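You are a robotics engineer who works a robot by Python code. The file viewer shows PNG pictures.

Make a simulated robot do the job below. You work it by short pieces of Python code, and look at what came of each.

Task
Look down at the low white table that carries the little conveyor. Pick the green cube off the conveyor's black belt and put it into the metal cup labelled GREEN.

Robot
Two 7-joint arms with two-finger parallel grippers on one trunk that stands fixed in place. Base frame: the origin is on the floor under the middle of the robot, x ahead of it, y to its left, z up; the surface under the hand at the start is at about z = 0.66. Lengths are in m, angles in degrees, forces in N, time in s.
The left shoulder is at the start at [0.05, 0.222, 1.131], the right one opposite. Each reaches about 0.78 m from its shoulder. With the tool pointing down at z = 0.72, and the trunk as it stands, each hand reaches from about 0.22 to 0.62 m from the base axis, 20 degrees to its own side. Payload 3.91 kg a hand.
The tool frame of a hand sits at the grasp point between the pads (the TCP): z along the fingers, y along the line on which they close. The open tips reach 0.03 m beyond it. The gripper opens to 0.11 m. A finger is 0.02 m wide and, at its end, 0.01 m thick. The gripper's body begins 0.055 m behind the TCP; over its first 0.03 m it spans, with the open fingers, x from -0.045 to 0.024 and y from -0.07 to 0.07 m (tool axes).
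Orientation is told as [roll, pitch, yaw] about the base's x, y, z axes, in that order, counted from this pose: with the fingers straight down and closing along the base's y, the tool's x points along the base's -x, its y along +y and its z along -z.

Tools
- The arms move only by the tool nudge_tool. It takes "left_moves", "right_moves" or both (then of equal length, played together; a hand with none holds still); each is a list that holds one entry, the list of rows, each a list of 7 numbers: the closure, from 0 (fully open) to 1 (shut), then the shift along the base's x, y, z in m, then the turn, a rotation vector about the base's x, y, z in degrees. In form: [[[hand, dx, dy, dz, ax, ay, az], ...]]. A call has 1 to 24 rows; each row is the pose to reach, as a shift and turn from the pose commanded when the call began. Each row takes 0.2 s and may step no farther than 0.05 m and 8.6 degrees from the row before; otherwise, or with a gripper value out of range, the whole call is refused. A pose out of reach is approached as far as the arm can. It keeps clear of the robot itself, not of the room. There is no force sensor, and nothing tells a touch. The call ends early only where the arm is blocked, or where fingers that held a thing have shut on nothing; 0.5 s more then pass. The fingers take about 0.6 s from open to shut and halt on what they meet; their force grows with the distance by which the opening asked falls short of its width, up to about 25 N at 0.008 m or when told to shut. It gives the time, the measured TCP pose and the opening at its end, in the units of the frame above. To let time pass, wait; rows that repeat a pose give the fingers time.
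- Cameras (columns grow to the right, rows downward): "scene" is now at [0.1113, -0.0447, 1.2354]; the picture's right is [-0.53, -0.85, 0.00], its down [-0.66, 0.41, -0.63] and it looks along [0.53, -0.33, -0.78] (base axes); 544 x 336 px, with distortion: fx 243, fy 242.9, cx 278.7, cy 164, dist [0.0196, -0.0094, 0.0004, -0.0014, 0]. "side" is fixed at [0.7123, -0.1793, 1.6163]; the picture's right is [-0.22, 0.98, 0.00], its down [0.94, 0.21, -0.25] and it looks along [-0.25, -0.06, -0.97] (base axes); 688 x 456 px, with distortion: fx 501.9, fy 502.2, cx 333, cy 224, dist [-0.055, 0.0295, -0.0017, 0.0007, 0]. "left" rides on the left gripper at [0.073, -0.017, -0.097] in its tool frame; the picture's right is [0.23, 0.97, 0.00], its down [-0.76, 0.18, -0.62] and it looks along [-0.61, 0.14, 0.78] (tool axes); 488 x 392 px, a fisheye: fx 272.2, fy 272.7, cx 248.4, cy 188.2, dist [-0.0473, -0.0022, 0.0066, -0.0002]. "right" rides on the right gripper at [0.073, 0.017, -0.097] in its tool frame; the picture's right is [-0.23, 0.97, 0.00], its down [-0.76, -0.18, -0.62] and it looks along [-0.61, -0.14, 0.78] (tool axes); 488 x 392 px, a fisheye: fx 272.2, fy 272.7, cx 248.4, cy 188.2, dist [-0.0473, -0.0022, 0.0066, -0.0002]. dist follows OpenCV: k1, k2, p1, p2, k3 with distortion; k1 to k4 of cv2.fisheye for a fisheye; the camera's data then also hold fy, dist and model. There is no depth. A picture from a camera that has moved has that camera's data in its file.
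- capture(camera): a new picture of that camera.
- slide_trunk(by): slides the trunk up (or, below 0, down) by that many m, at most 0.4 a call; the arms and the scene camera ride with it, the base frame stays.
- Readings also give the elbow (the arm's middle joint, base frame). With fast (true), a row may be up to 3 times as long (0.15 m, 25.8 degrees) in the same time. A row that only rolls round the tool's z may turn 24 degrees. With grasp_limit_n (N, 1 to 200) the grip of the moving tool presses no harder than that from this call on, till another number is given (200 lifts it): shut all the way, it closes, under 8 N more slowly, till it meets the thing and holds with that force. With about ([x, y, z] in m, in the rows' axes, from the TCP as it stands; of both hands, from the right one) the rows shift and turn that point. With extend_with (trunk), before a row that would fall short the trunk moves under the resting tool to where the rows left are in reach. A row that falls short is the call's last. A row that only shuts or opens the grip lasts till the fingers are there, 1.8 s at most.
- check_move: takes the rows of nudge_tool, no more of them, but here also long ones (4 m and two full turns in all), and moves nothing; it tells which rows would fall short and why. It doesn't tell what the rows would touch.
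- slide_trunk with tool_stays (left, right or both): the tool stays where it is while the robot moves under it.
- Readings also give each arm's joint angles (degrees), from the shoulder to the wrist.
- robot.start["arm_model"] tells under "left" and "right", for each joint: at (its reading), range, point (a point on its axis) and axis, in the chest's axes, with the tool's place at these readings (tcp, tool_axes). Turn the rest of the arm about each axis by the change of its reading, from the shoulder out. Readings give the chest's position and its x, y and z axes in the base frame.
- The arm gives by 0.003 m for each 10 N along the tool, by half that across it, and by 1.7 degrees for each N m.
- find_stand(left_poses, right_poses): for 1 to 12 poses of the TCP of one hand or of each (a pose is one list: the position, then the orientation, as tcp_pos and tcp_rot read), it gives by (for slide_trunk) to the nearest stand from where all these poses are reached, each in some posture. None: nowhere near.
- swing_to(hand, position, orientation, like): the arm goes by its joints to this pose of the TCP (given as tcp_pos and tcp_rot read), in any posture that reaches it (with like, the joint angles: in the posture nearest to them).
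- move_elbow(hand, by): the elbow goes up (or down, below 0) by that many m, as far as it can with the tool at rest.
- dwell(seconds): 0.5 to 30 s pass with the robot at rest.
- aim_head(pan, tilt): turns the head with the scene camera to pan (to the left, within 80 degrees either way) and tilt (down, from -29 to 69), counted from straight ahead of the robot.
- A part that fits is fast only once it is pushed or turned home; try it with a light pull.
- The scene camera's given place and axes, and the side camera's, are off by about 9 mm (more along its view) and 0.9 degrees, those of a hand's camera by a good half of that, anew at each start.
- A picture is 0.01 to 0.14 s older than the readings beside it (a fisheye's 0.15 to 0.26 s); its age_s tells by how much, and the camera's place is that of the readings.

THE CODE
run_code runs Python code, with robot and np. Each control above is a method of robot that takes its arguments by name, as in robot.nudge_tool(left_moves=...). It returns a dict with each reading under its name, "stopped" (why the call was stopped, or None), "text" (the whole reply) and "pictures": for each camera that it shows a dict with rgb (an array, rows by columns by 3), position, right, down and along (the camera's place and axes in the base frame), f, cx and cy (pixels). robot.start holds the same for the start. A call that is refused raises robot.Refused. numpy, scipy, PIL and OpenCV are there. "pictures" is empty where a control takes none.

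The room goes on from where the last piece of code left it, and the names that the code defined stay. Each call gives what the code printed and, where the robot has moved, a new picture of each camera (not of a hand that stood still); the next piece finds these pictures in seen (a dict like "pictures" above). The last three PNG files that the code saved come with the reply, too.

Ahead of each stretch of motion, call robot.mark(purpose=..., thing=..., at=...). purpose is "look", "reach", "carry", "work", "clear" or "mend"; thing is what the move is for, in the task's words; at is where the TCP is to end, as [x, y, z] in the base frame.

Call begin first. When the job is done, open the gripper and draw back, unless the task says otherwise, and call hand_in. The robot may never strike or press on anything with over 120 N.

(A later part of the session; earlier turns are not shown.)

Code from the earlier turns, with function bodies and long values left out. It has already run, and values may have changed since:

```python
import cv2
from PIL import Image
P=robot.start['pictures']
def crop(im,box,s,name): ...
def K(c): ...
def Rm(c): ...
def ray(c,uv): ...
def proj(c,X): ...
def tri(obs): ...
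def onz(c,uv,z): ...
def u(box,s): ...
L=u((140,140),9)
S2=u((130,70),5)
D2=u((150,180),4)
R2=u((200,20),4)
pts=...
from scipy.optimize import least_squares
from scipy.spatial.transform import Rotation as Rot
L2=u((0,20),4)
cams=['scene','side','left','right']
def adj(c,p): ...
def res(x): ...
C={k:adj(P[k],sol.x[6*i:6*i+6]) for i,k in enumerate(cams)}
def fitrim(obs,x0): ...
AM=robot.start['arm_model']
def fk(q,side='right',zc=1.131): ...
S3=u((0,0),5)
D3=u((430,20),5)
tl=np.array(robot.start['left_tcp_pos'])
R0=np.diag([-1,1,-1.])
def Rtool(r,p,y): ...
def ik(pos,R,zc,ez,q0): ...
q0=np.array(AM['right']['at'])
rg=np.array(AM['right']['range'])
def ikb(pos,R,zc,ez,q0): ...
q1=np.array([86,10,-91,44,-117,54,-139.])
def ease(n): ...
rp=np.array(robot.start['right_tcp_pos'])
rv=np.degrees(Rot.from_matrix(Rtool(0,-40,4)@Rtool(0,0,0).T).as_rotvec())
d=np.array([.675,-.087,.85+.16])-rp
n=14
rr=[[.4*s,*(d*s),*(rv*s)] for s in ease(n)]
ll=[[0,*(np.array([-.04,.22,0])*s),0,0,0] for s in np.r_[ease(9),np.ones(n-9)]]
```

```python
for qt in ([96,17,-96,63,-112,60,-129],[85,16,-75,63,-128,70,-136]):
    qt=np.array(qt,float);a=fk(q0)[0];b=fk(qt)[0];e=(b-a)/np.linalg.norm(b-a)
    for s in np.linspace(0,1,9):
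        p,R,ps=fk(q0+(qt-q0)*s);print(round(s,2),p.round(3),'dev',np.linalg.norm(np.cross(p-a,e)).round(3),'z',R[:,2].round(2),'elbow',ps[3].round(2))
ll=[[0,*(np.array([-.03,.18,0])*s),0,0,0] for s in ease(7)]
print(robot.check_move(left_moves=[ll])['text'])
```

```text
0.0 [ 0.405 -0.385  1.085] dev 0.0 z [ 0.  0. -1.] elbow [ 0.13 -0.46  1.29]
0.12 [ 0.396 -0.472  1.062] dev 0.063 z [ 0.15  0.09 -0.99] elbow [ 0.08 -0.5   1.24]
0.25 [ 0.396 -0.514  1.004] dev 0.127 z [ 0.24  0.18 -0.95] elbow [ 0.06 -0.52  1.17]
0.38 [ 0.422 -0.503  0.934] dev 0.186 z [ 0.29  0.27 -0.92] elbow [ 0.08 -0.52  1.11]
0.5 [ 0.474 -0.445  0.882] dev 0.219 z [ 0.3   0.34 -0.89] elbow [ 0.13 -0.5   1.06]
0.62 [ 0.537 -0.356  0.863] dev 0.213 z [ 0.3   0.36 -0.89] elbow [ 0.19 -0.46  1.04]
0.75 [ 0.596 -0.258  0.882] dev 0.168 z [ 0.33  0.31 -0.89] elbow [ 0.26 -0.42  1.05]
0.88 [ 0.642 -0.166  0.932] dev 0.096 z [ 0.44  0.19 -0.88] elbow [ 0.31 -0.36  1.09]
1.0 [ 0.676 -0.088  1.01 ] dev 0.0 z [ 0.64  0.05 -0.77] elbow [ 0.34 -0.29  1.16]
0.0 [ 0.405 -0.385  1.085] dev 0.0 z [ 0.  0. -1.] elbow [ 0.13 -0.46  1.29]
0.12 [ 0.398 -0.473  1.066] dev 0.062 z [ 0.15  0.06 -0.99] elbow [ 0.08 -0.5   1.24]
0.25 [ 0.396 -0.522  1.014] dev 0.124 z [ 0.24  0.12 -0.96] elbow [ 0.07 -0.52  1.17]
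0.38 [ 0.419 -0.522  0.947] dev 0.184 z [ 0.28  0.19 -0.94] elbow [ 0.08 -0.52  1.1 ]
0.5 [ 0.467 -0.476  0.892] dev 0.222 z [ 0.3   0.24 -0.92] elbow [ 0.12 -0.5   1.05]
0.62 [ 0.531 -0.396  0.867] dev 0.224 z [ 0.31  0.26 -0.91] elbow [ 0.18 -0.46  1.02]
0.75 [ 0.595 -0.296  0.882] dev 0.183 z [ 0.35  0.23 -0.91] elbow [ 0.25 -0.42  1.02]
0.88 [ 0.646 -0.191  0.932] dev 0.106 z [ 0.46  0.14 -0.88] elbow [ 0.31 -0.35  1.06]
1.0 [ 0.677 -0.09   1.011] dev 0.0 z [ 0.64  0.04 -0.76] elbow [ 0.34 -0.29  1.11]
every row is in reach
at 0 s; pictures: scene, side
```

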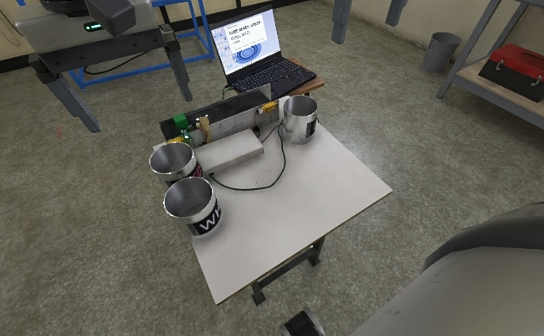

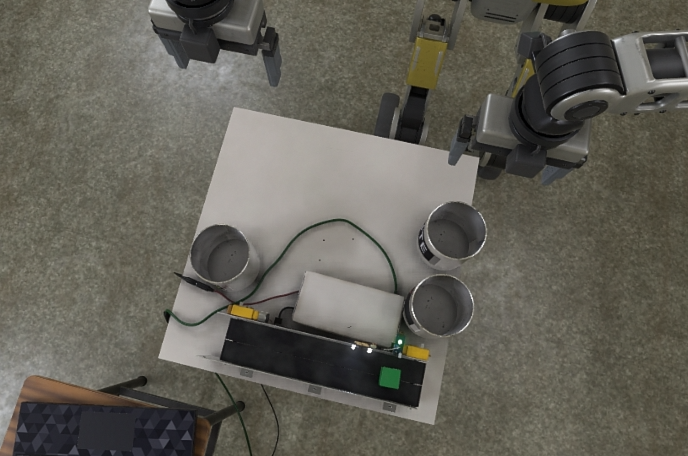

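```python
robot.mark(purpose="clear",thing="left hand out of the way to the green cube",at=[.415,.158,1.05])
r=robot.nudge_tool(left_moves=[ll]);print(r['text'])
robot.mark(purpose="reach",thing="green cube",at=[.675,-.087,1.02])
try:
    r=robot.swing_to(hand='right',position=[.675,-.087,1.02],orientation=[0,-40,4],like=[96,17,-96,63,-112,60,-129]);print(r['text'])
except robot.Refused as e: print('refused',e)
```

```text
clock: 1.9
left_tcp_pos: [0.4133, 0.1564, 1.0489]
left_tcp_rot: [0.0, 0.1, -0.1]
left_grip_width: 0.1102
left_joint angles: [108.0, 42.0, -91.6, 105.8, -74.3, 96.3, -115.6]
left_elbow: [0.2747, 0.4069, 1.2]
right_tcp_pos: [0.4047, -0.3851, 1.0848]
right_tcp_rot: [0.1, -0.1, -0.2]
right_grip_width: 0.11
right_joint angles: [-19.3, 125.3, 21.5, 97.5, -57.3, 84.5, -161.4]
right_elbow: [0.1246, -0.4598, 1.2914]
left joints allow a turn about the tool's z of: [50.0, -310.0]
trunk travel left (down, up): [-0.373, 0.109]
chest position: [0.0006, -0.0013, 1.1302]
chest axes: [[1.0, 0.0001, 0.0], [-0.0001, 1.0, 0.0], [0.0, 0.0, 1.0]]
head pan, tilt: [-32.1, 51.0]
clock: 6.3
left_tcp_pos: [0.4136, 0.1567, 1.0487]
left_tcp_rot: [0.0, 0.1, 0.0]
left_grip_width: 0.1102
left_joint angles: [107.9, 42.0, -91.7, 105.8, -74.3, 96.3, -115.6]
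left_elbow: [0.2747, 0.4069, 1.2]
right_tcp_pos: [0.6757, -0.0865, 1.0211]
right_tcp_rot: [-0.2, -40.0, 4.2]
right_grip_width: 0.11
right_joint angles: [97.0, 16.8, -95.8, 63.1, -111.8, 61.1, -130.3]
right_elbow: [0.34, -0.2897, 1.1601]
trunk travel left (down, up): [-0.373, 0.109]
chest position: [-0.0001, 0.0, 1.1305]
chest axes: [[1.0, 0.0, -0.0001], [0.0, 1.0, 0.0], [0.0001, 0.0, 1.0]]
head pan, tilt: [-32.1, 51.0]
at 6 s; pictures: scene, right, left, side
```

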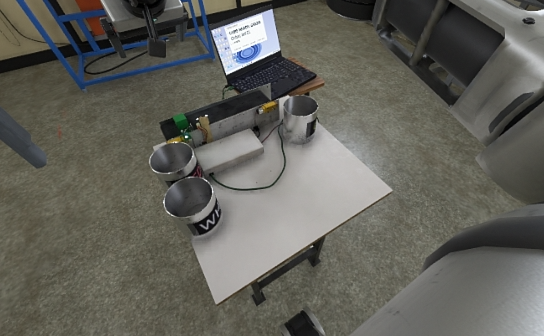

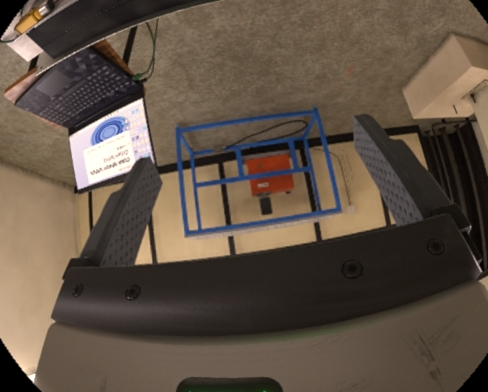

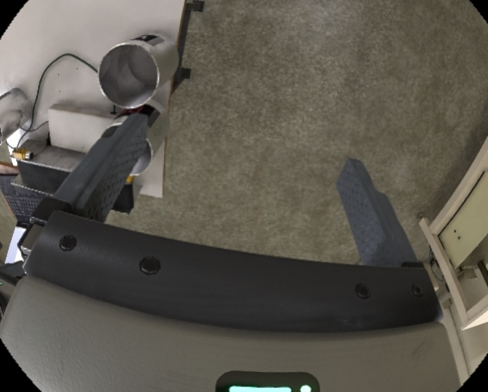

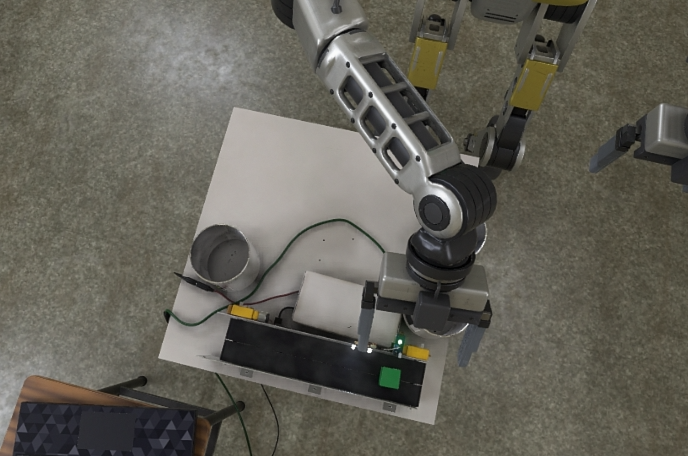

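```python
P1=dict(seen);r1=r
robot.mark(purpose="reach",thing="green cube",at=[.675,-.087,.86])
r=robot.slide_trunk(by=-.16);print(r['text'])
```

```text
clock: 8.9
left_tcp_pos: [0.4139, 0.1571, 0.8893]
left_tcp_rot: [0.0, 0.1, 0.0]
left_grip_width: 0.1102
left_joint angles: [108.4, 42.0, -92.0, 105.7, -74.0, 96.2, -115.7]
left_elbow: [0.2712, 0.4046, 1.0468]
right_tcp_pos: [0.6756, -0.0864, 0.8623]
right_tcp_rot: [0.0, -40.0, 4.1]
right_grip_width: 0.11
right_joint angles: [97.4, 16.8, -96.0, 63.1, -111.3, 61.0, -130.3]
right_elbow: [0.3372, -0.2869, 1.0037]
trunk travel left (down, up): [-0.213, 0.269]
chest position: [0.001, 0.0007, 0.9694]
chest axes: [[1.0, 0.0, 0.0], [0.0, 1.0, 0.0], [0.0, 0.0, 1.0]]
head pan, tilt: [-32.1, 51.0]
at 9 s; pictures: scene, right, left, side
```

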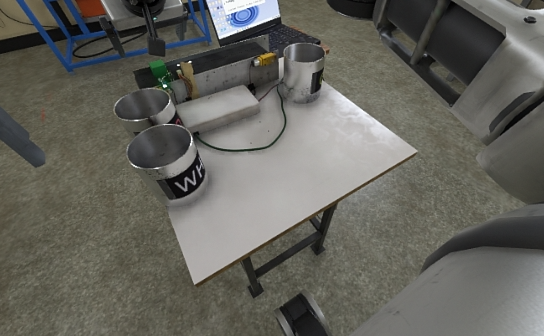

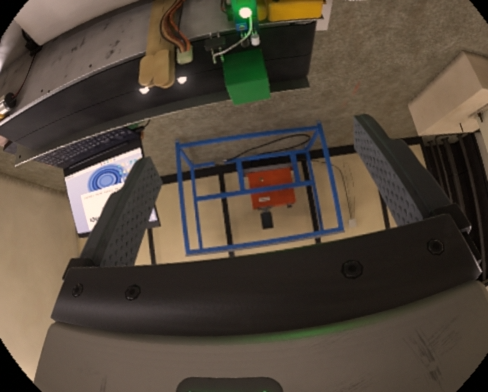

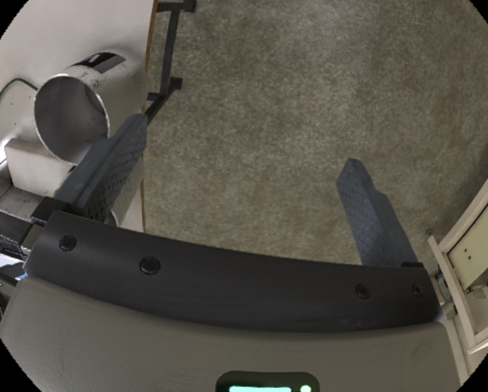

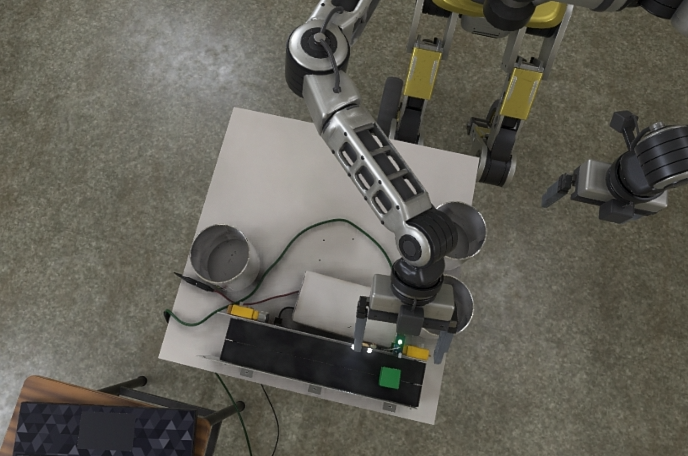

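```python
P2=dict(seen);r2=r
crop(P2['right']['rgb'],(120,0,340,130),6,'a.png')
crop(P2['side']['rgb'],(340,300,460,420),9,'b.png')
crop(P2['scene']['rgb'],(105,10,225,120),9,'c.png')
print({a:b for a,b in P2['right'].items() if a!='rgb'})
```

```text
{'position': array([ 0.5556, -0.0783,  0.8891]), 'right': array([0.1026, 0.9839, 0.1462]), 'down': array([ 0.1942, -0.164 ,  0.9671]), 'along': array([ 0.9756, -0.0709, -0.208 ]), 'f': 272.2, 'cx': 248.4, 'cy': 188.2, 'fy': 272.7, 'dist': array([-0.0473, -0.0022,  0.0066, -0.0002]), 'model': 'fisheye', 'age_s': 0.18}
at 9 s; pictures: a.png, b.png, c.png
```

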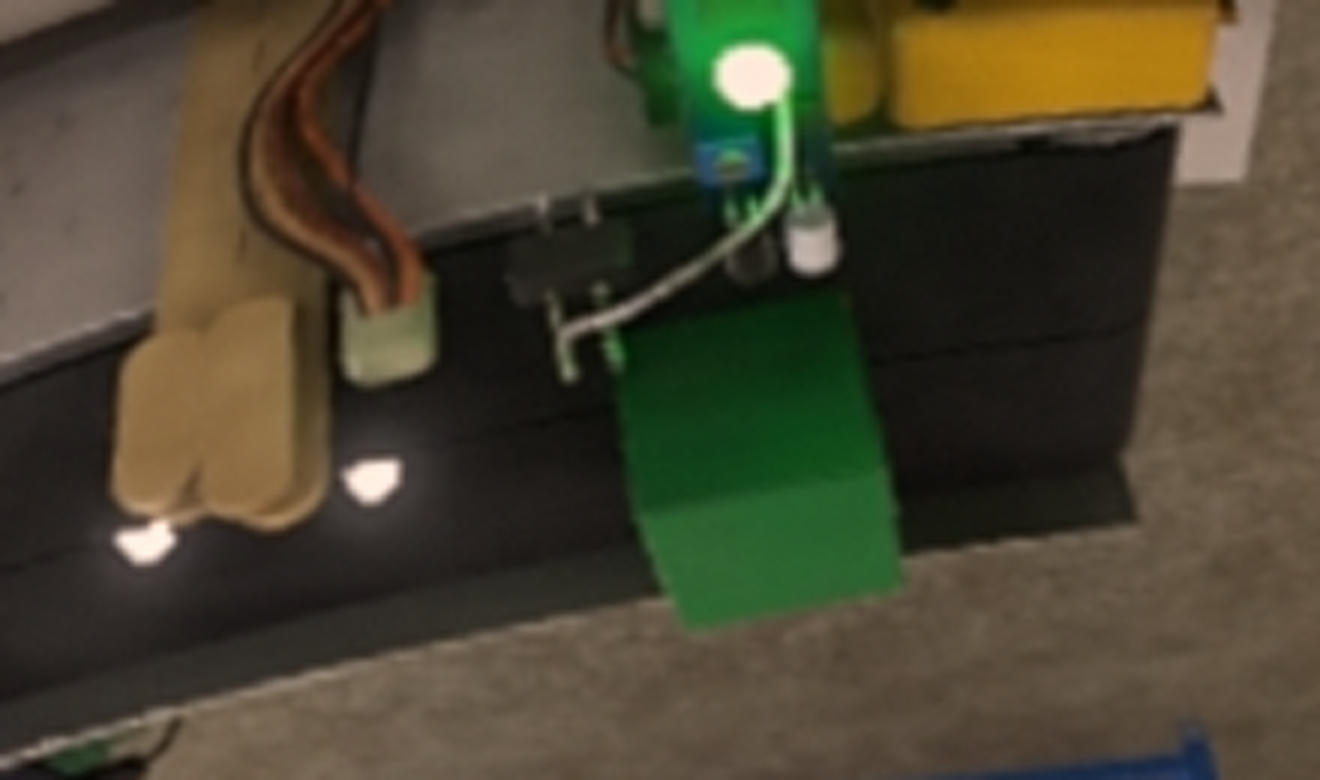

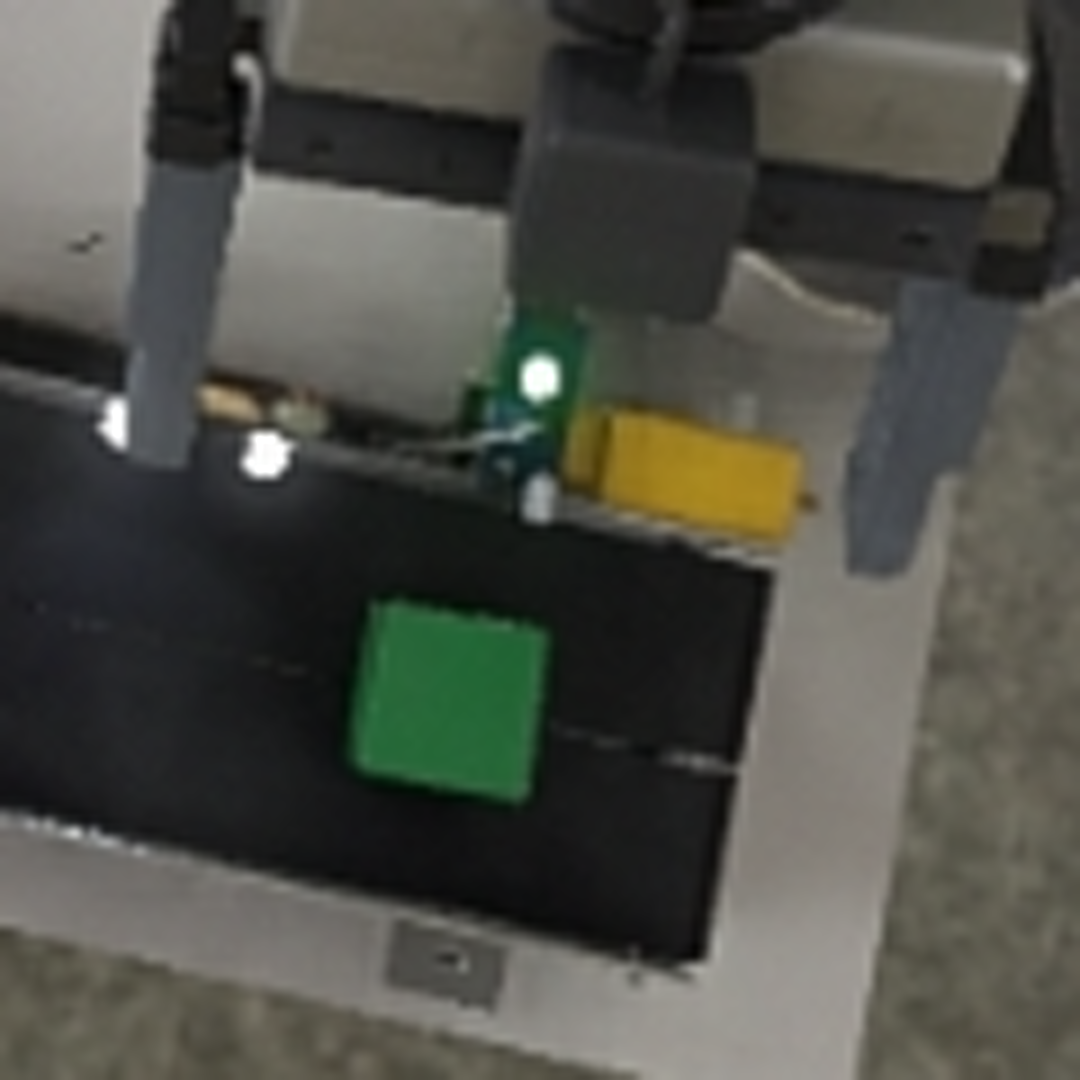

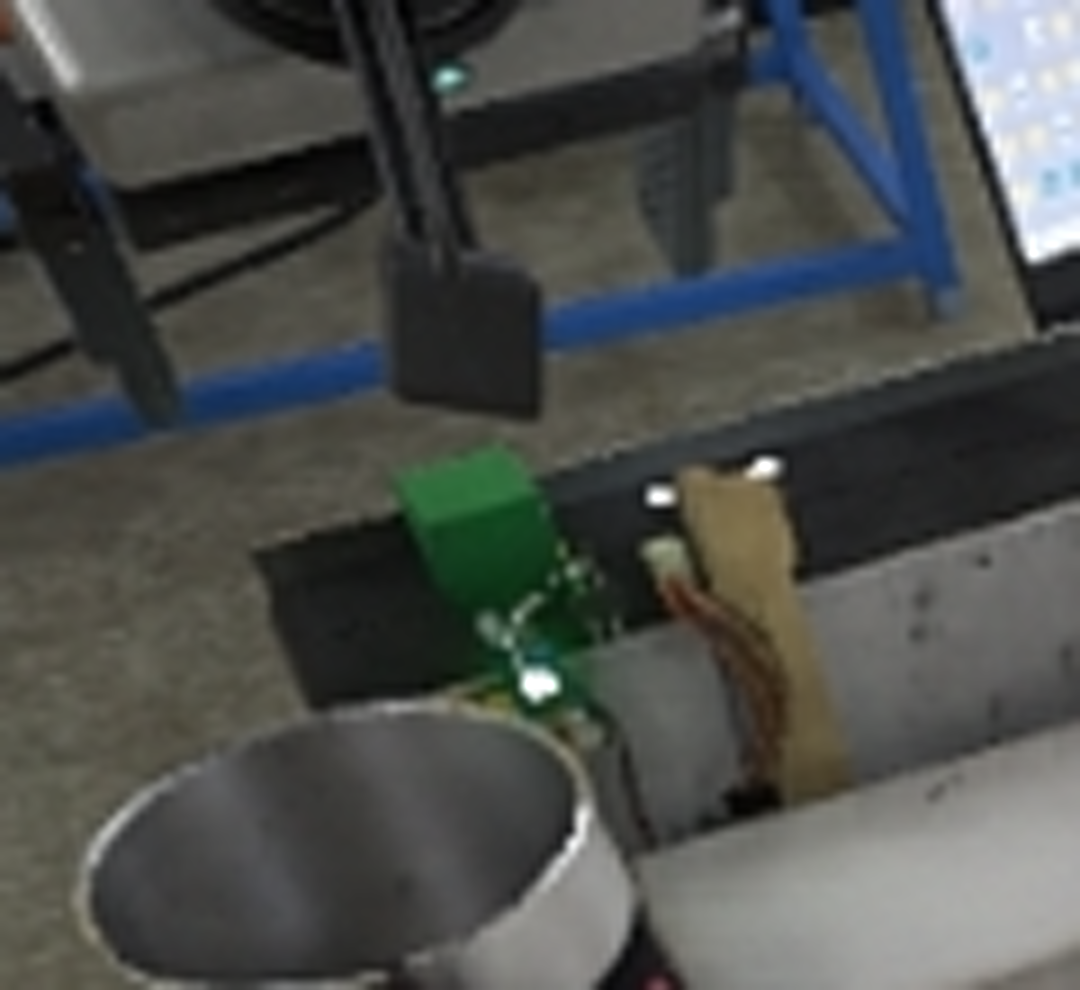

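```python
Rr=u((120,0),6);D4=u((340,300),9);S4=u((105,10),9)
V={'scene':P['scene'],'side':P['side'],'left':P['left'],'right':P['right'],'right2':P2['right'],'scene2':P2['scene']}
mount={'scene':0,'side':1,'left':2,'right':3,'right2':3,'scene2':0}
for n,a,b in(('cube_near_r',(638,512),(541,497)),('cube_near_l',(888,468),(418,525)),('cube_far_l',(904,588),(393,473)),('cube_far_r',(688,633),(505,444)),('led1',(145,541),(764,466)),('led2',(372,479),(660,494)),('led3',(753,75),(539,683)),('led4',(812,243),(490,627)),('belt_far_l',(1138,519),(250,552))):
    pts[n]['right2']=Rr(*a);pts[n]['scene2']=S4(*b)
pts['tab_far_l']['right2']=Rr(1247,179)
pts['post_top']=dict(right2=Rr(275,530),scene2=S4(697,467),side=D4(235,408),left=L(168,458))
pts['plug_top']=dict(right2=Rr(390,372),scene2=S4(663,543),side=D4(298,417))
pts['pin_top']=dict(right2=Rr(570,380),scene2=S4(585,555),side=D4(375,445),left=L(330,452))
pts['belt_near_l']=dict(right2=Rr(1178,128),side=D4(775,572),left=L(712,445))
pts['tab_near_r']['scene2']=(416.5,151.5);pts['tab_near_l']['scene2']=(194,284)
names=list(pts)
def adjm(c,p):
    R=Rm(c);return adj(c,np.r_[R@p[:3],R@p[3:]])
def T(r,h): return np.array(r[h+'_tcp_pos']),Rtool(*r[h+'_tcp_rot'])
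tips=[('side',T(r2,'right'),-1,D4(158,466)),('side',T(r2,'right'),1,D4(877,574)),('scene2',T(r2,'right'),-1,S4(692,274)),('scene2',T(r2,'right'),1,S4(163,424)),
('side',T(robot.start,'left'),-1,D3(108,722)),('side',T(robot.start,'left'),1,D3(578,825)),('scene',T(robot.start,'left'),-1,S3(945,505)),('scene',T(robot.start,'left'),1,S3(480,660)),
('side',T(robot.start,'right'),-1,u((130,0),6)(320,408)),('side',T(robot.start,'right'),1,u((130,0),6)(862,517)),
('right2',T(r2,'right'),-1,(145,158)),('right2',T(r2,'right'),1,(361,115))]
X0=np.array([tri([(V[k],v) for k,v in pts[n].items()])[0] for n in names])
def res(x):
    r=[];C={k:adjm(V[k],x[6*i:6*i+6]) for k,i in mount.items()}
    for i in range(4):
        s=1 if i<2 else .55
        r+=list(x[6*i:6*i+3]/(.006*s))+list(x[6*i+3:6*i+6]/(np.radians(.55)*s))
    tp=x[24:27];r+=list((tp-[0,.059,.031])/[.001,.002,.002])
    for k,(t,R),sg,uv in tips: r+=list((proj(C[k],t+R@(tp*[1,sg,1]))[0]-uv)/1.0)
    for n,Xi in zip(names,x[27:].reshape(-1,3)):
        for k,v in pts[n].items(): r+=list((proj(C[k],Xi)[0]-v)/.6)
    return np.array(r)
sol=least_squares(res,np.r_[np.zeros(24),0,.059,.031,X0.ravel()],loss='soft_l1',x_scale=.01)
C={k:adjm(V[k],sol.x[6*i:6*i+6]) for k,i in mount.items()}
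for i,k in enumerate(cams): print(k,sol.x[6*i:6*i+3].round(4),np.degrees(sol.x[6*i+3:6*i+6]).round(2))
print('tip',sol.x[24:27].round(4),res(sol.x)[27:51].round(1))
XX=dict(zip(names,sol.x[27:].reshape(-1,3)))
for n,Xi in XX.items(): print(n,Xi.round(4))
o,d=ray(C['right2'],Rr(848,292));print('cube foot',(o+d*(XX['cube_near_l'][0]-o[0])/d[0]).round(4))
gobs=lambda:[(C['side'],[D2(*p) for p in[(285,177),(162,300),(270,412),(398,280),(365,212),(195,378),(360,373),(200,210)]]),
 (C['left'],[L2(*p) for p in[(125,310),(76,375),(160,497),(213,420),(185,345),(100,455)]]),
 (C['right'],[R2(*p) for p in[(240,467),(126,565),(245,664),(358,570)]]),
 (C['scene'],[S2(*p) for p in[(850,127),(768,180),(855,230),(938,180)]])]
print('green',fitrim(gobs(),[.57,-.43,.77,.05]))
print('red',fitrim([(C['side'],[D2(*p) for p in[(1175,378),(1045,505),(1165,626),(1296,505)]]),
 (C['left'],[L2(*p) for p in[(920,420),(795,530),(925,640),(1052,535)]]),
 (C['scene'],[S2(*p) for p in[(230,362),(98,460),(190,518),(320,420)]])],[.6,-.03,.77,.05]))
crop(P2['right']['rgb'],(50,90,488,290),3,'a.png')
```

```text
scene [-0.0033 -0.0036 -0.0028] [ 0.27 -0.8   0.1 ]
side [ 0.0079 -0.0109 -0.0112] [-0.71 -0.61 -0.01]
left [-0.0027  0.0024 -0.0045] [ 0.03 -0.12 -0.33]
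right [-0.002   0.0093  0.0003] [ 0.57  0.32 -0.14]
tip [0.0007 0.063  0.0316] [-2.1 -1.6 -0.5 -0.8 -0.3 -0.6 -1.7 -0.5 -2.3 -0.7  0.1 -0.8  0.2  0.5
  0.   0.6  0.4 -0.4  3.4  0.2  4.5  0.2 -1.   1.3]
cube_near_r [ 0.716  -0.0973  0.7869]
cube_near_l [ 0.7133 -0.0674  0.7887]
cube_far_l [ 0.744  -0.0662  0.7874]
cube_far_r [ 0.7461 -0.0957  0.7873]
led1 [ 0.6953 -0.1503  0.789 ]
led2 [ 0.695  -0.123   0.7893]
led3 [ 0.6694 -0.0753  0.7647]
led4 [ 0.6923 -0.0718  0.77  ]
belt_far_l [ 0.7672 -0.0266  0.7666]
tab_far_l [0.7957 0.0257 0.6671]
dot1 [ 0.508  -0.2474  0.6683]
dot2 [ 0.4929 -0.1918  0.669 ]
tab_near_r [ 0.27   -0.5004  0.6639]
tab_near_l [0.2684 0.0231 0.6663]
box_near_r [ 0.5796 -0.2639  0.6981]
box_far_r [ 0.6728 -0.2665  0.7013]
tab_far_r [ 0.7977 -0.5005  0.6623]
dot3 [ 0.5482 -0.246   0.6685]
post_top [ 0.6883 -0.1316  0.7979]
plug_top [ 0.6872 -0.1184  0.7813]
pin_top [ 0.6887 -0.0998  0.7869]
belt_near_l [ 0.6949 -0.0246  0.754 ]
cube foot [ 0.7133 -0.0674  0.76  ]
green (array([ 0.5942, -0.4075,  0.7842,  0.0509]), np.float64(0.0029))
red (array([ 0.5958, -0.0198,  0.7842,  0.0518]), np.float64(0.0018))
at 9 s; pictures: a.png
```

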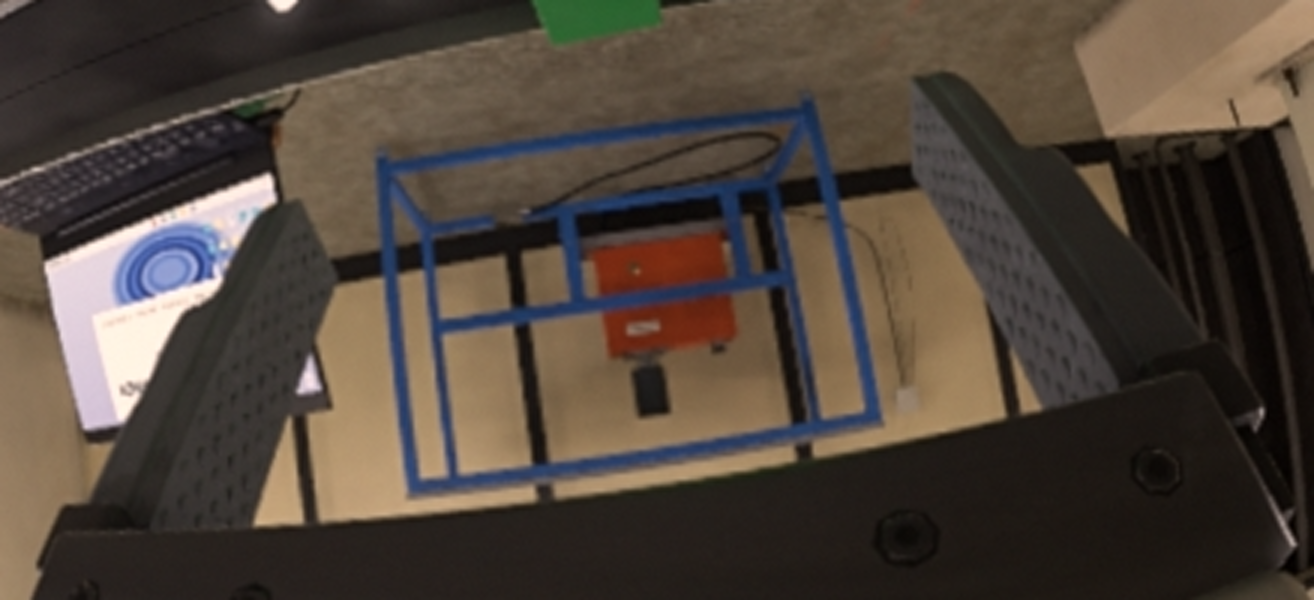

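```python
R5=u((50,90),3)
tr=T(r2,'right');tl0=T(robot.start,'left');tr0=T(robot.start,'right')
tips=[('side',tr,(-1,-.06),D4(158,466)),('side',tr,(-1,.06),D4(877,574)),('scene2',tr,(1,-.06),S4(692,274)),('scene2',tr,(1,.06),S4(163,424)),
('side',tl0,(-1,-.06),D3(108,722)),('side',tl0,(-1,.06),D3(578,825)),('scene',tl0,(1,-.06),S3(945,505)),('scene',tl0,(1,.06),S3(480,660)),
('side',tr0,(-1,-.06),u((130,0),6)(320,408)),('side',tr0,(-1,.06),u((130,0),6)(862,517)),
('right2',tr,(1,-.055),R5(300,200)),('right2',tr,(-1,-.055),R5(338,275)),('right2',tr,(1,.055),R5(912,78)),('right2',tr,(-1,.055),R5(915,165))]
def res(x):
    r=[];C={k:adjm(V[k],x[6*i:6*i+6]) for k,i in mount.items()}
    for i in range(4):
        s=1 if i<2 else .55
        r+=list(x[6*i:6*i+3]/(.006*s))+list(x[6*i+3:6*i+6]/(np.radians(.55)*s))
    tp=x[24:27];r+=list((tp-[.009,0,.03])/[.002,.001,.001])
    for k,(t,R),(sx,y),uv in tips: r+=list((proj(C[k],t+R@np.array([sx*tp[0],y+np.sign(y)*tp[1],tp[2]]))[0]-uv)/1.0)
    for n,Xi in zip(names,x[27:].reshape(-1,3)):
        for k,v in pts[n].items(): r+=list((proj(C[k],Xi)[0]-v)/.6)
    return np.array(r)
sol=least_squares(res,np.r_[np.zeros(24),.009,0,.03,X0.ravel()],loss='soft_l1',x_scale=.01)
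C={k:adjm(V[k],sol.x[6*i:6*i+6]) for k,i in mount.items()}
for i,k in enumerate(cams): print(k,sol.x[6*i:6*i+3].round(4),np.degrees(sol.x[6*i+3:6*i+6]).round(2))
print('tip',sol.x[24:27].round(4),res(sol.x)[27:55].round(1))
XX=dict(zip(names,sol.x[27:].reshape(-1,3)))
for n,Xi in XX.items(): print(n,Xi.round(4))
o,d=ray(C['right2'],Rr(848,292));print('cube foot',(o+d*(XX['cube_near_l'][0]-o[0])/d[0]).round(4))
print('green',fitrim(gobs(),[.57,-.43,.77,.05]))
print('red',fitrim([(C['side'],[D2(*p) for p in[(1175,378),(1045,505),(1165,626),(1296,505)]]),
 (C['left'],[L2(*p) for p in[(920,420),(795,530),(925,640),(1052,535)]]),
 (C['scene'],[S2(*p) for p in[(230,362),(98,460),(190,518),(320,420)]])],[.6,-.03,.77,.05]))
# finger outline in tool frame
for nm,uv,k in (('step outer',R5(1060,150),'right2'),('tip outer',R5(948,73),'right2'),('root outer',R5(1205,335),'right2'),('root inner',R5(1125,390),'right2')):
    o,d=ray(C[k],uv);o=tr[1].T@(o-tr[0]);d=tr[1].T@d
    print(nm,[(o+d*(x-o[0])/d[0]).round(4).tolist() for x in(.006,.01,.013)])
```

```text
scene [-0.0056 -0.0015  0.0021] [ 0.12 -0.75  0.21]
side [ 0.0039  0.0013 -0.0088] [-0.26 -0.38  0.  ]
left [-0.0023  0.0011  0.0003] [ 0.02 -0.1  -0.11]
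right [-0.0023  0.0011  0.0044] [ 0.03  0.35 -0.11]
tip [0.009  0.0011 0.0297] [-0.5 -0.6 -0.  -0.2  0.2 -0.1  0.1 -0.  -0.4  0.3 -0.3 -0.2  0.2 -0.1
 -0.1  0.2 -0.2 -0.2  0.8  0.   0.8 -0.   0.2 -0.  -0.1 -0.  -0.3  0.4]
cube_near_r [ 0.7207 -0.0969  0.7787]
cube_near_l [ 0.718  -0.0667  0.7805]
cube_far_l [ 0.7488 -0.0656  0.7795]
cube_far_r [ 0.7509 -0.0954  0.7794]
led1 [ 0.6997 -0.1503  0.7806]
led2 [ 0.6995 -0.1228  0.7809]
led3 [ 0.6736 -0.0746  0.7563]
led4 [ 0.6967 -0.0711  0.7617]
belt_far_l [ 0.7719 -0.0259  0.759 ]
tab_far_l [0.7997 0.0263 0.6603]
dot1 [ 0.5102 -0.2471  0.6593]
dot2 [ 0.4951 -0.1912  0.6598]
tab_near_r [ 0.271  -0.5008  0.6559]
tab_near_l [0.2702 0.0249 0.6606]
box_near_r [ 0.5824 -0.2638  0.6891]
box_far_r [ 0.6763 -0.2663  0.6922]
tab_far_r [ 0.8008 -0.5005  0.656 ]
dot3 [ 0.5506 -0.2457  0.6594]
post_top [ 0.6929 -0.1315  0.7894]
plug_top [ 0.6916 -0.1181  0.7729]
pin_top [ 0.6932 -0.0994  0.7783]
belt_near_l [ 0.6994 -0.0237  0.7457]
cube foot [ 0.718  -0.0667  0.7517]
green (array([ 0.5973, -0.4086,  0.7752,  0.0512]), np.float64(0.003))
red (array([ 0.5999, -0.0186,  0.7757,  0.0522]), np.float64(0.0018))
step outer [[0.006, 0.0731, 0.0045], [0.01, 0.0695, -0.0015], [0.013, 0.0667, -0.0061]]
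tip outer [[0.006, 0.0656, 0.0358], [0.01, 0.0624, 0.0278], [0.013, 0.06, 0.0218]]
root outer [[0.006, 0.0731, -0.0391], [0.01, 0.0694, -0.0425], [0.013, 0.0667, -0.045]]
root inner [[0.006, 0.0579, -0.0437], [0.01, 0.0552, -0.0468], [0.013, 0.0532, -0.0492]]
at 9 s; pictures: none, as the robot has not moved
```

```python
d=np.array([.0465,.0045,-.076]);n=8
cl=np.r_[ease(3),np.ones(n-3)]*.52
rows=[[c,*(d*s),0,0,0] for c,s in zip(cl,ease(n))]
t=robot.check_move(right_moves=[rows])['text'];print(t)
if 'every row' in t:
    robot.mark(purpose="reach",thing="green cube",at=[.722,-.082,.785])
    r=robot.nudge_tool(right_moves=[rows]);print(r['text'])
    crop(robot.capture(camera='right')['pictures']['right']['rgb'],(130,60,380,270),5,'a.png')
    crop(robot.capture(camera='side')['pictures']['side']['rgb'],(340,300,460,420),9,'b.png')
    crop(robot.capture(camera='scene')['pictures']['scene']['rgb'],(105,10,225,120),9,'c.png')
```

```text
every row is in reach
clock: 10.8
left_tcp_pos: [0.4129, 0.1569, 0.8889]
left_tcp_rot: [0.0, 0.1, 0.0]
left_grip_width: 0.1102
left_joint angles: [108.3, 42.0, -92.0, 105.7, -74.1, 96.1, -115.7]
left_elbow: [0.2712, 0.4046, 1.0468]
right_tcp_pos: [0.7231, -0.0828, 0.7837]
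right_tcp_rot: [0.2, -39.9, 3.9]
right_grip_width: 0.0529
right_joint angles: [87.8, 5.1, -96.1, 37.7, -109.7, 50.4, -141.9]
right_elbow: [0.3496, -0.2304, 0.9561]
right joints allow a turn about the tool's z of: [330.0, -30.0]
trunk travel left (down, up): [-0.213, 0.269]
chest position: [0.0011, 0.0007, 0.9694]
chest axes: [[1.0, 0.0, -0.0001], [0.0, 1.0, 0.0], [0.0001, 0.0, 1.0]]
head pan, tilt: [-32.1, 51.0]
at 11 s; pictures: scene, right, side, a.png, b.png, c.png
```

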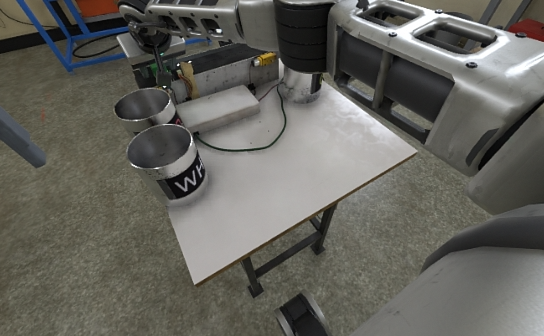

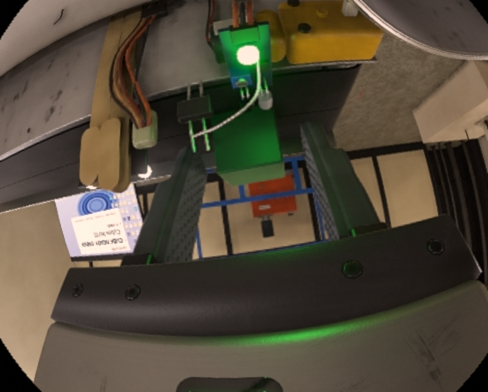

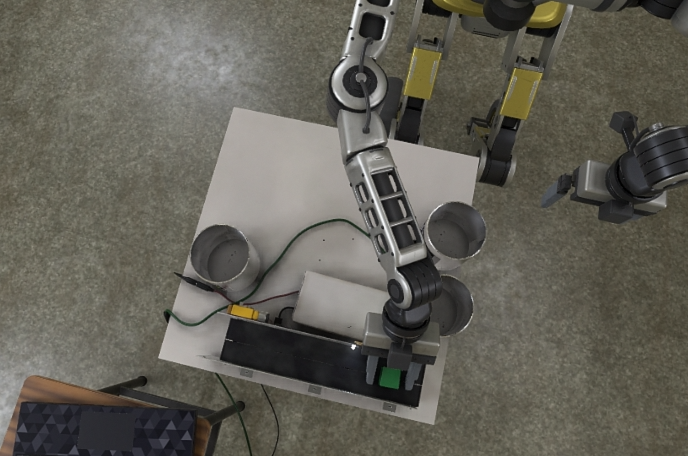

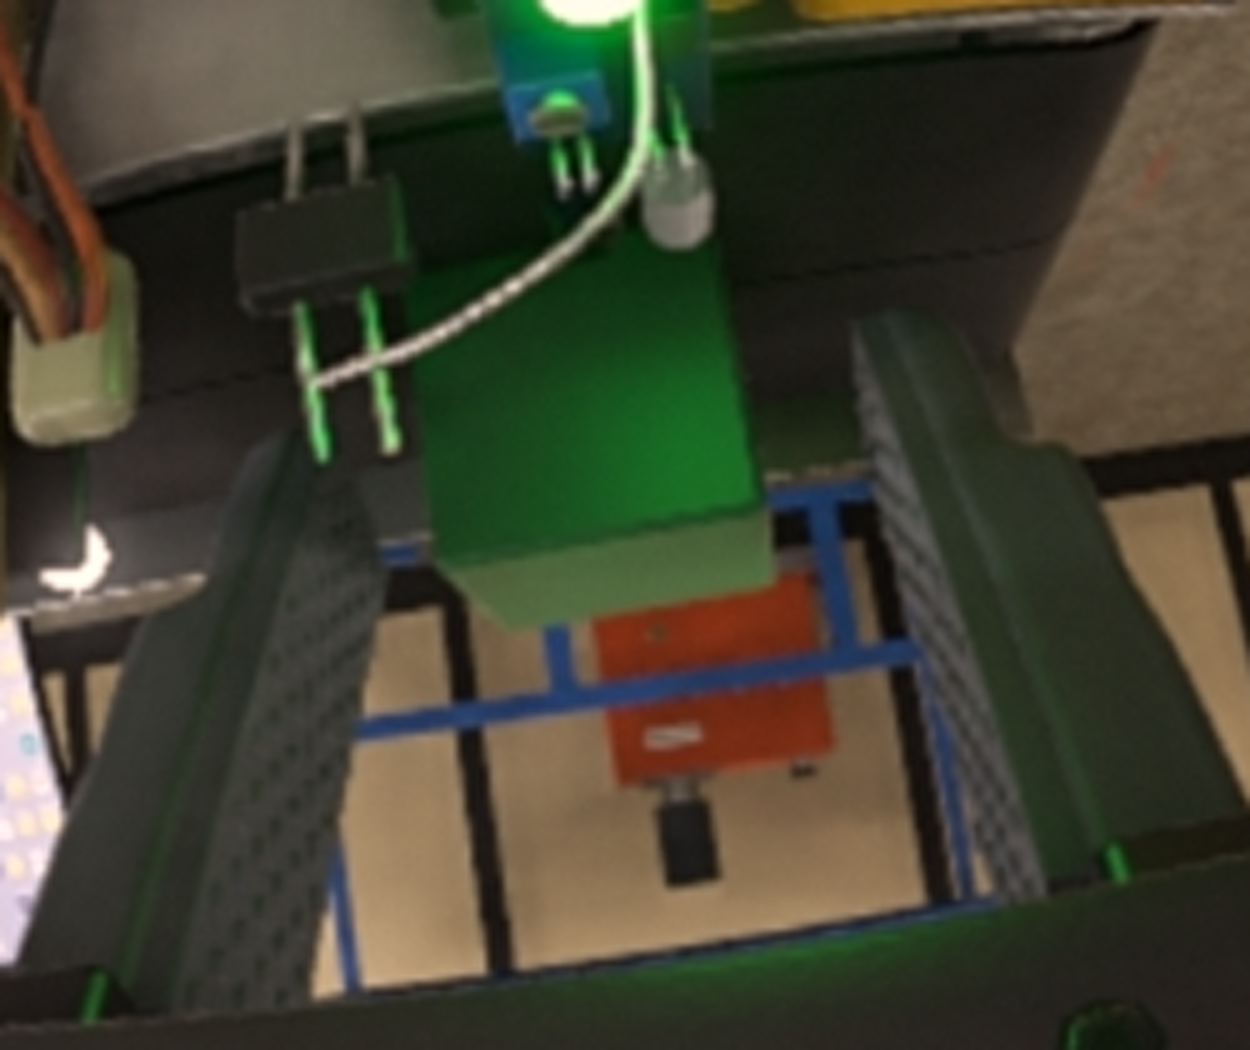

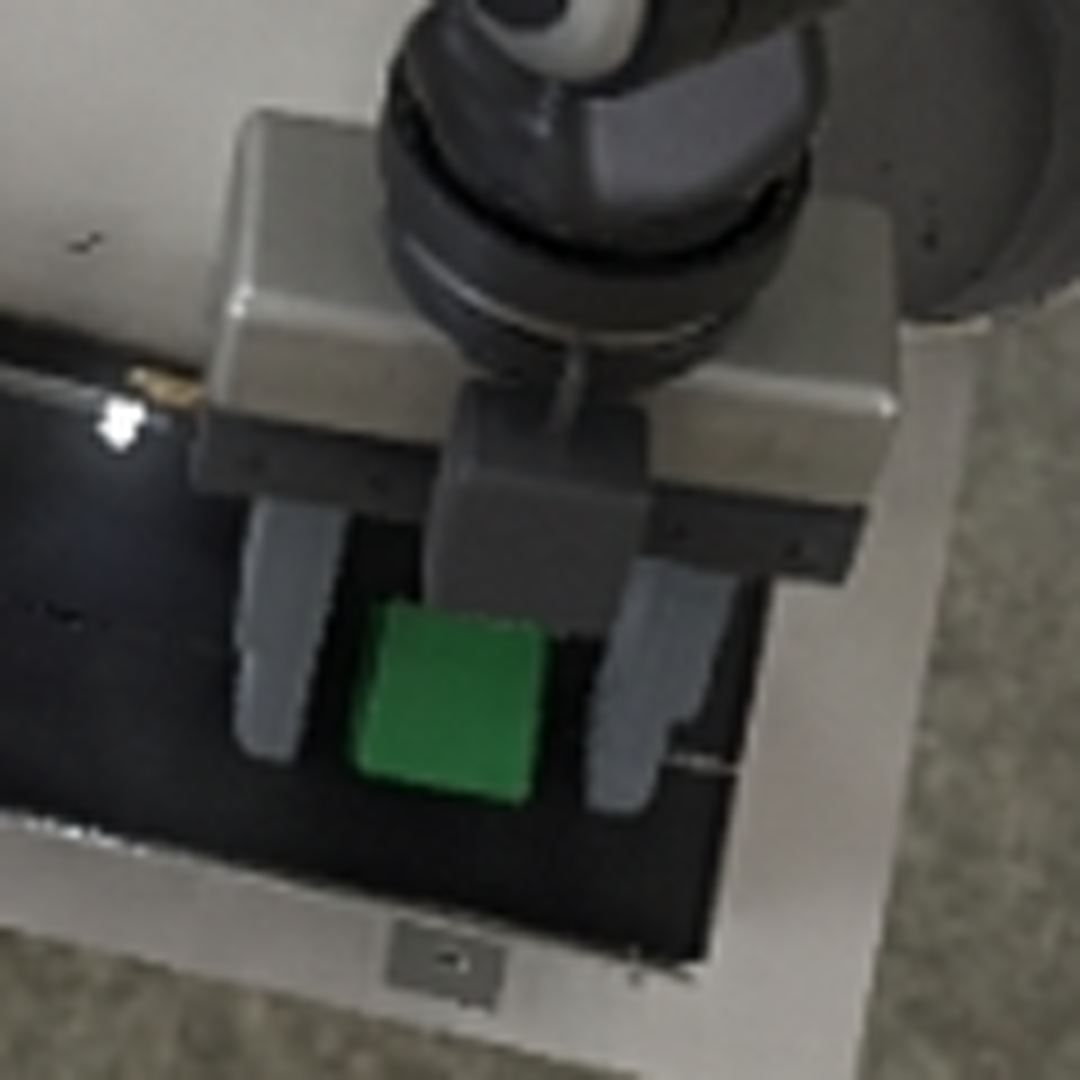

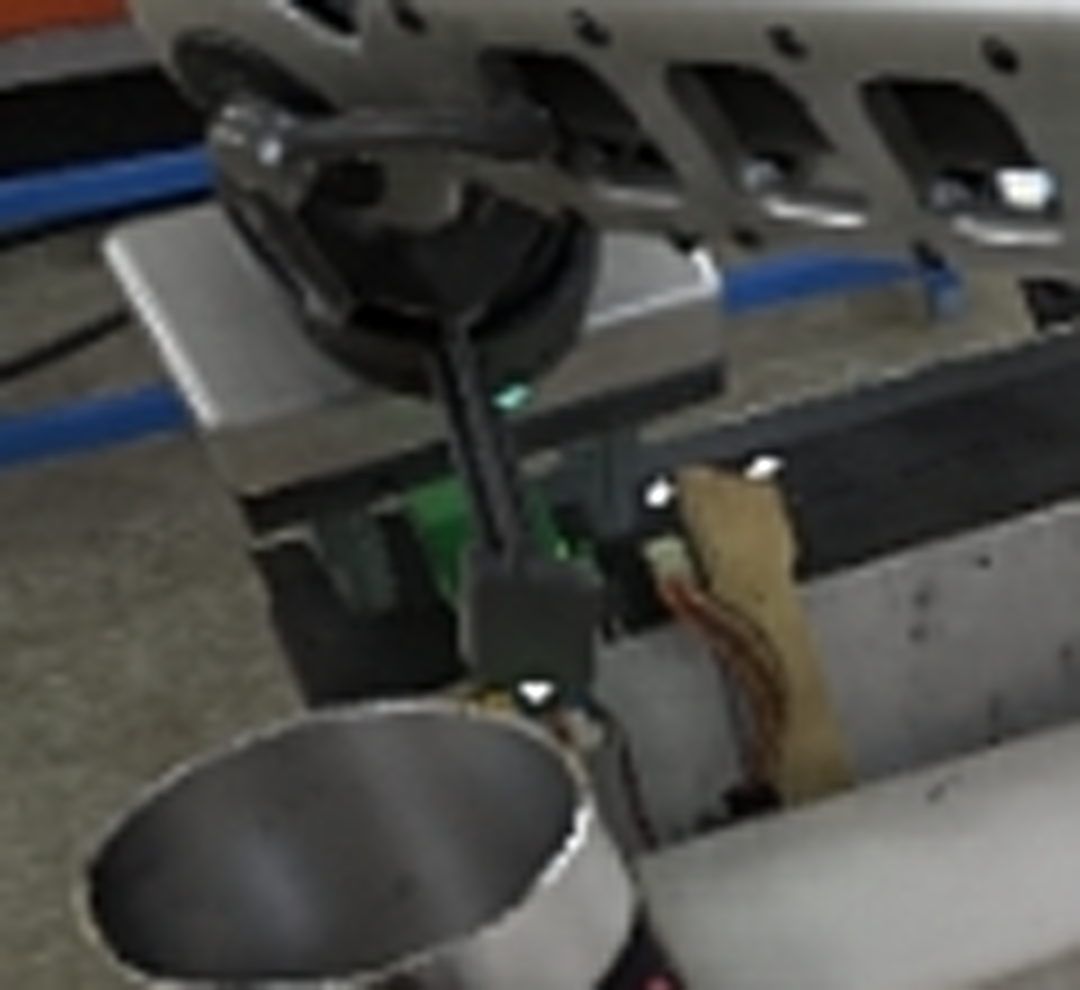

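```python
robot.mark(purpose="reach",thing="green cube",at=[.723,-.083,.784])
r=robot.nudge_tool(right_moves=[[[1,0,0,0,0,0,0]]],grasp_limit_n=15);print(r['text'])
from scipy.interpolate import BSpline
p0=np.array(r['right_tcp_pos']);Rg=Rtool(0,-40,4);Rc=Rtool(0,-6,-19)
pc=np.array([.596,-.408,.845])
ctrl=np.array([p0,p0+[-.012,0,.05],[.695,-.10,.875],[.65,-.25,.88],[.60,-.395,.872],pc])
sp=BSpline([0,0,0,0,1/3,2/3,1,1,1,1],ctrl,3)
uu=np.linspace(0,1,400);pp=sp(uu);al=np.r_[0,np.cumsum(np.linalg.norm(np.diff(pp,axis=0),axis=1))]
rv=np.degrees(Rot.from_matrix(Rc@Rg.T).as_rotvec())
rows=[]
for s in ease(18):
    p=sp(np.interp(s*al[-1],al,uu));w=np.clip((s*al[-1]-.06)/(al[-1]-.06),0,1);w=.5*w+.5*w*w*(3-2*w)
    rows.append([1,*(p-p0),*(rv*w)])
print((np.array(rows)+[0,*p0,0,0,0]).round(3))
print(robot.check_move(right_moves=[rows+[[1,*(pc-p0-[0,0,.112]),*rv]]])['text'])
```

```text
clock: 12.0
left_tcp_pos: [0.4128, 0.1569, 0.8889]
left_tcp_rot: [0.0, 0.1, 0.0]
left_grip_width: 0.1102
left_joint angles: [108.3, 42.0, -92.0, 105.7, -74.1, 96.1, -115.7]
left_elbow: [0.2712, 0.4046, 1.0468]
right_tcp_pos: [0.7231, -0.0827, 0.784]
right_tcp_rot: [0.3, -40.1, 4.0]
right_grip_width: 0.0296
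right_joint angles: [87.8, 5.1, -96.1, 37.8, -109.7, 50.4, -141.9]
right_elbow: [0.3496, -0.2304, 0.9561]
right joints allow a turn about the tool's z of: [330.0, -30.0]
trunk travel left (down, up): [-0.213, 0.269]
chest position: [0.001, 0.0007, 0.9694]
chest axes: [[1.0, 0.0, 0.0], [0.0, 1.0, 0.0], [0.0, 0.0, 1.0]]
head pan, tilt: [-32.1, 51.0]
[[  1.      0.722  -0.083   0.788   0.      0.      0.   ]
 [  1.      0.72   -0.083   0.798   0.      0.      0.   ]
 [  1.      0.715  -0.084   0.814   0.      0.      0.   ]
 [  1.      0.709  -0.088   0.834   0.      0.      0.   ]
 [  1.      0.7    -0.101   0.854   0.131   0.995  -0.655]
 [  1.      0.69   -0.125   0.867   0.408   3.098  -2.037]
 [  1.      0.68   -0.154   0.873   0.784   5.957  -3.918]
 [  1.      0.669  -0.186   0.876   1.245   9.459  -6.221]
 [  1.      0.659  -0.219   0.877   1.763  13.392  -8.808]
 [  1.      0.648  -0.252   0.877   2.302  17.488 -11.502]
 [  1.      0.638  -0.283   0.877   2.825  21.461 -14.115]
 [  1.      0.628  -0.313   0.875   3.298  25.054 -16.479]
 [  1.      0.618  -0.341   0.872   3.696  28.077 -18.467]
 [  1.      0.61   -0.365   0.868   4.006  30.428 -20.013]
 [  1.      0.604  -0.385   0.863   4.226  32.101 -21.114]
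 [  1.      0.599  -0.399   0.855   4.367  33.171 -21.818]
 [  1.      0.597  -0.406   0.848   4.443  33.749 -22.198]
 [  1.      0.596  -0.408   0.845   4.467  33.931 -22.317]]
every row is in reach
at 12 s; pictures: scene, right, side
```

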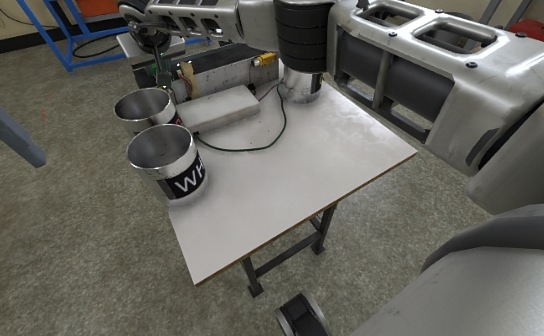

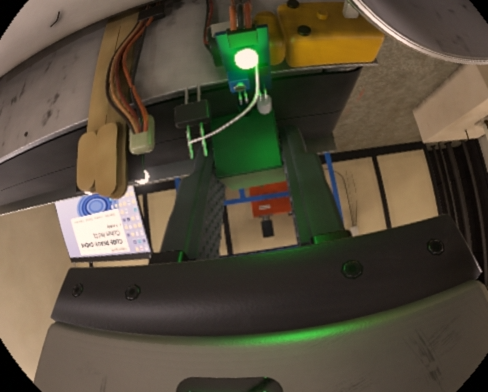

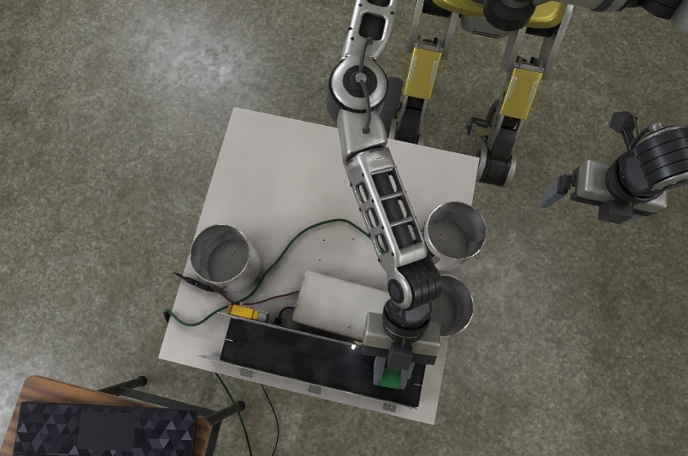

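```python
robot.mark(purpose="carry",thing="green cube to the metal cup labelled GREEN",at=pc.tolist())
r=robot.nudge_tool(right_moves=[rows]);print(r['text'])
P3={k:robot.capture(camera=k)['pictures'][k] for k in('right','side','scene')};r3=r
a=np.linspace(0,2*np.pi,36,endpoint=False)
rim=np.c_[.5973+.0512*np.cos(a),-.4086+.0512*np.sin(a),np.full(36,.7752)]
def over(c,i,box,s,name):
    cc=adjm(c,sol.x[6*i:6*i+6]);x0,y0,x1,y1=box
    im=cv2.resize(np.array(c['rgb'])[y0:y1,x0:x1],None,fx=s,fy=s,interpolation=cv2.INTER_CUBIC)
    for p in proj(cc,rim): cv2.circle(im,(int((p[0]-x0+.5)*s),int((p[1]-y0+.5)*s)),2,(255,0,0),-1)
    Image.fromarray(im).save(name)
over(P3['right'],3,(120,0,380,260),4,'a.png');over(P3['side'],1,(140,170,300,320),6,'b.png');over(P3['scene'],0,(250,0,370,120),8,'c.png')
```

```text
clock: 16.1
left_tcp_pos: [0.4128, 0.1569, 0.8889]
left_tcp_rot: [0.0, 0.1, 0.0]
left_grip_width: 0.1102
left_joint angles: [108.3, 42.0, -92.0, 105.8, -74.1, 96.1, -115.7]
left_elbow: [0.2712, 0.4046, 1.0468]
right_tcp_pos: [0.5949, -0.4074, 0.8454]
right_tcp_rot: [0.0, -6.2, -19.1]
right_grip_width: 0.0296
right_joint angles: [98.0, 40.1, -92.6, 43.7, -90.0, 90.5, -157.5]
right_elbow: [0.2862, -0.3979, 1.0018]
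right joints allow a turn about the tool's z of: [330.0, -10.0]
trunk travel left (down, up): [-0.213, 0.269]
chest position: [0.001, 0.0007, 0.9694]
chest axes: [[1.0, 0.0, 0.0], [0.0, 1.0, 0.0], [0.0, 0.0, 1.0]]
head pan, tilt: [-32.1, 51.0]
at 16 s; pictures: scene, right, side, a.png, b.png, c.png
```

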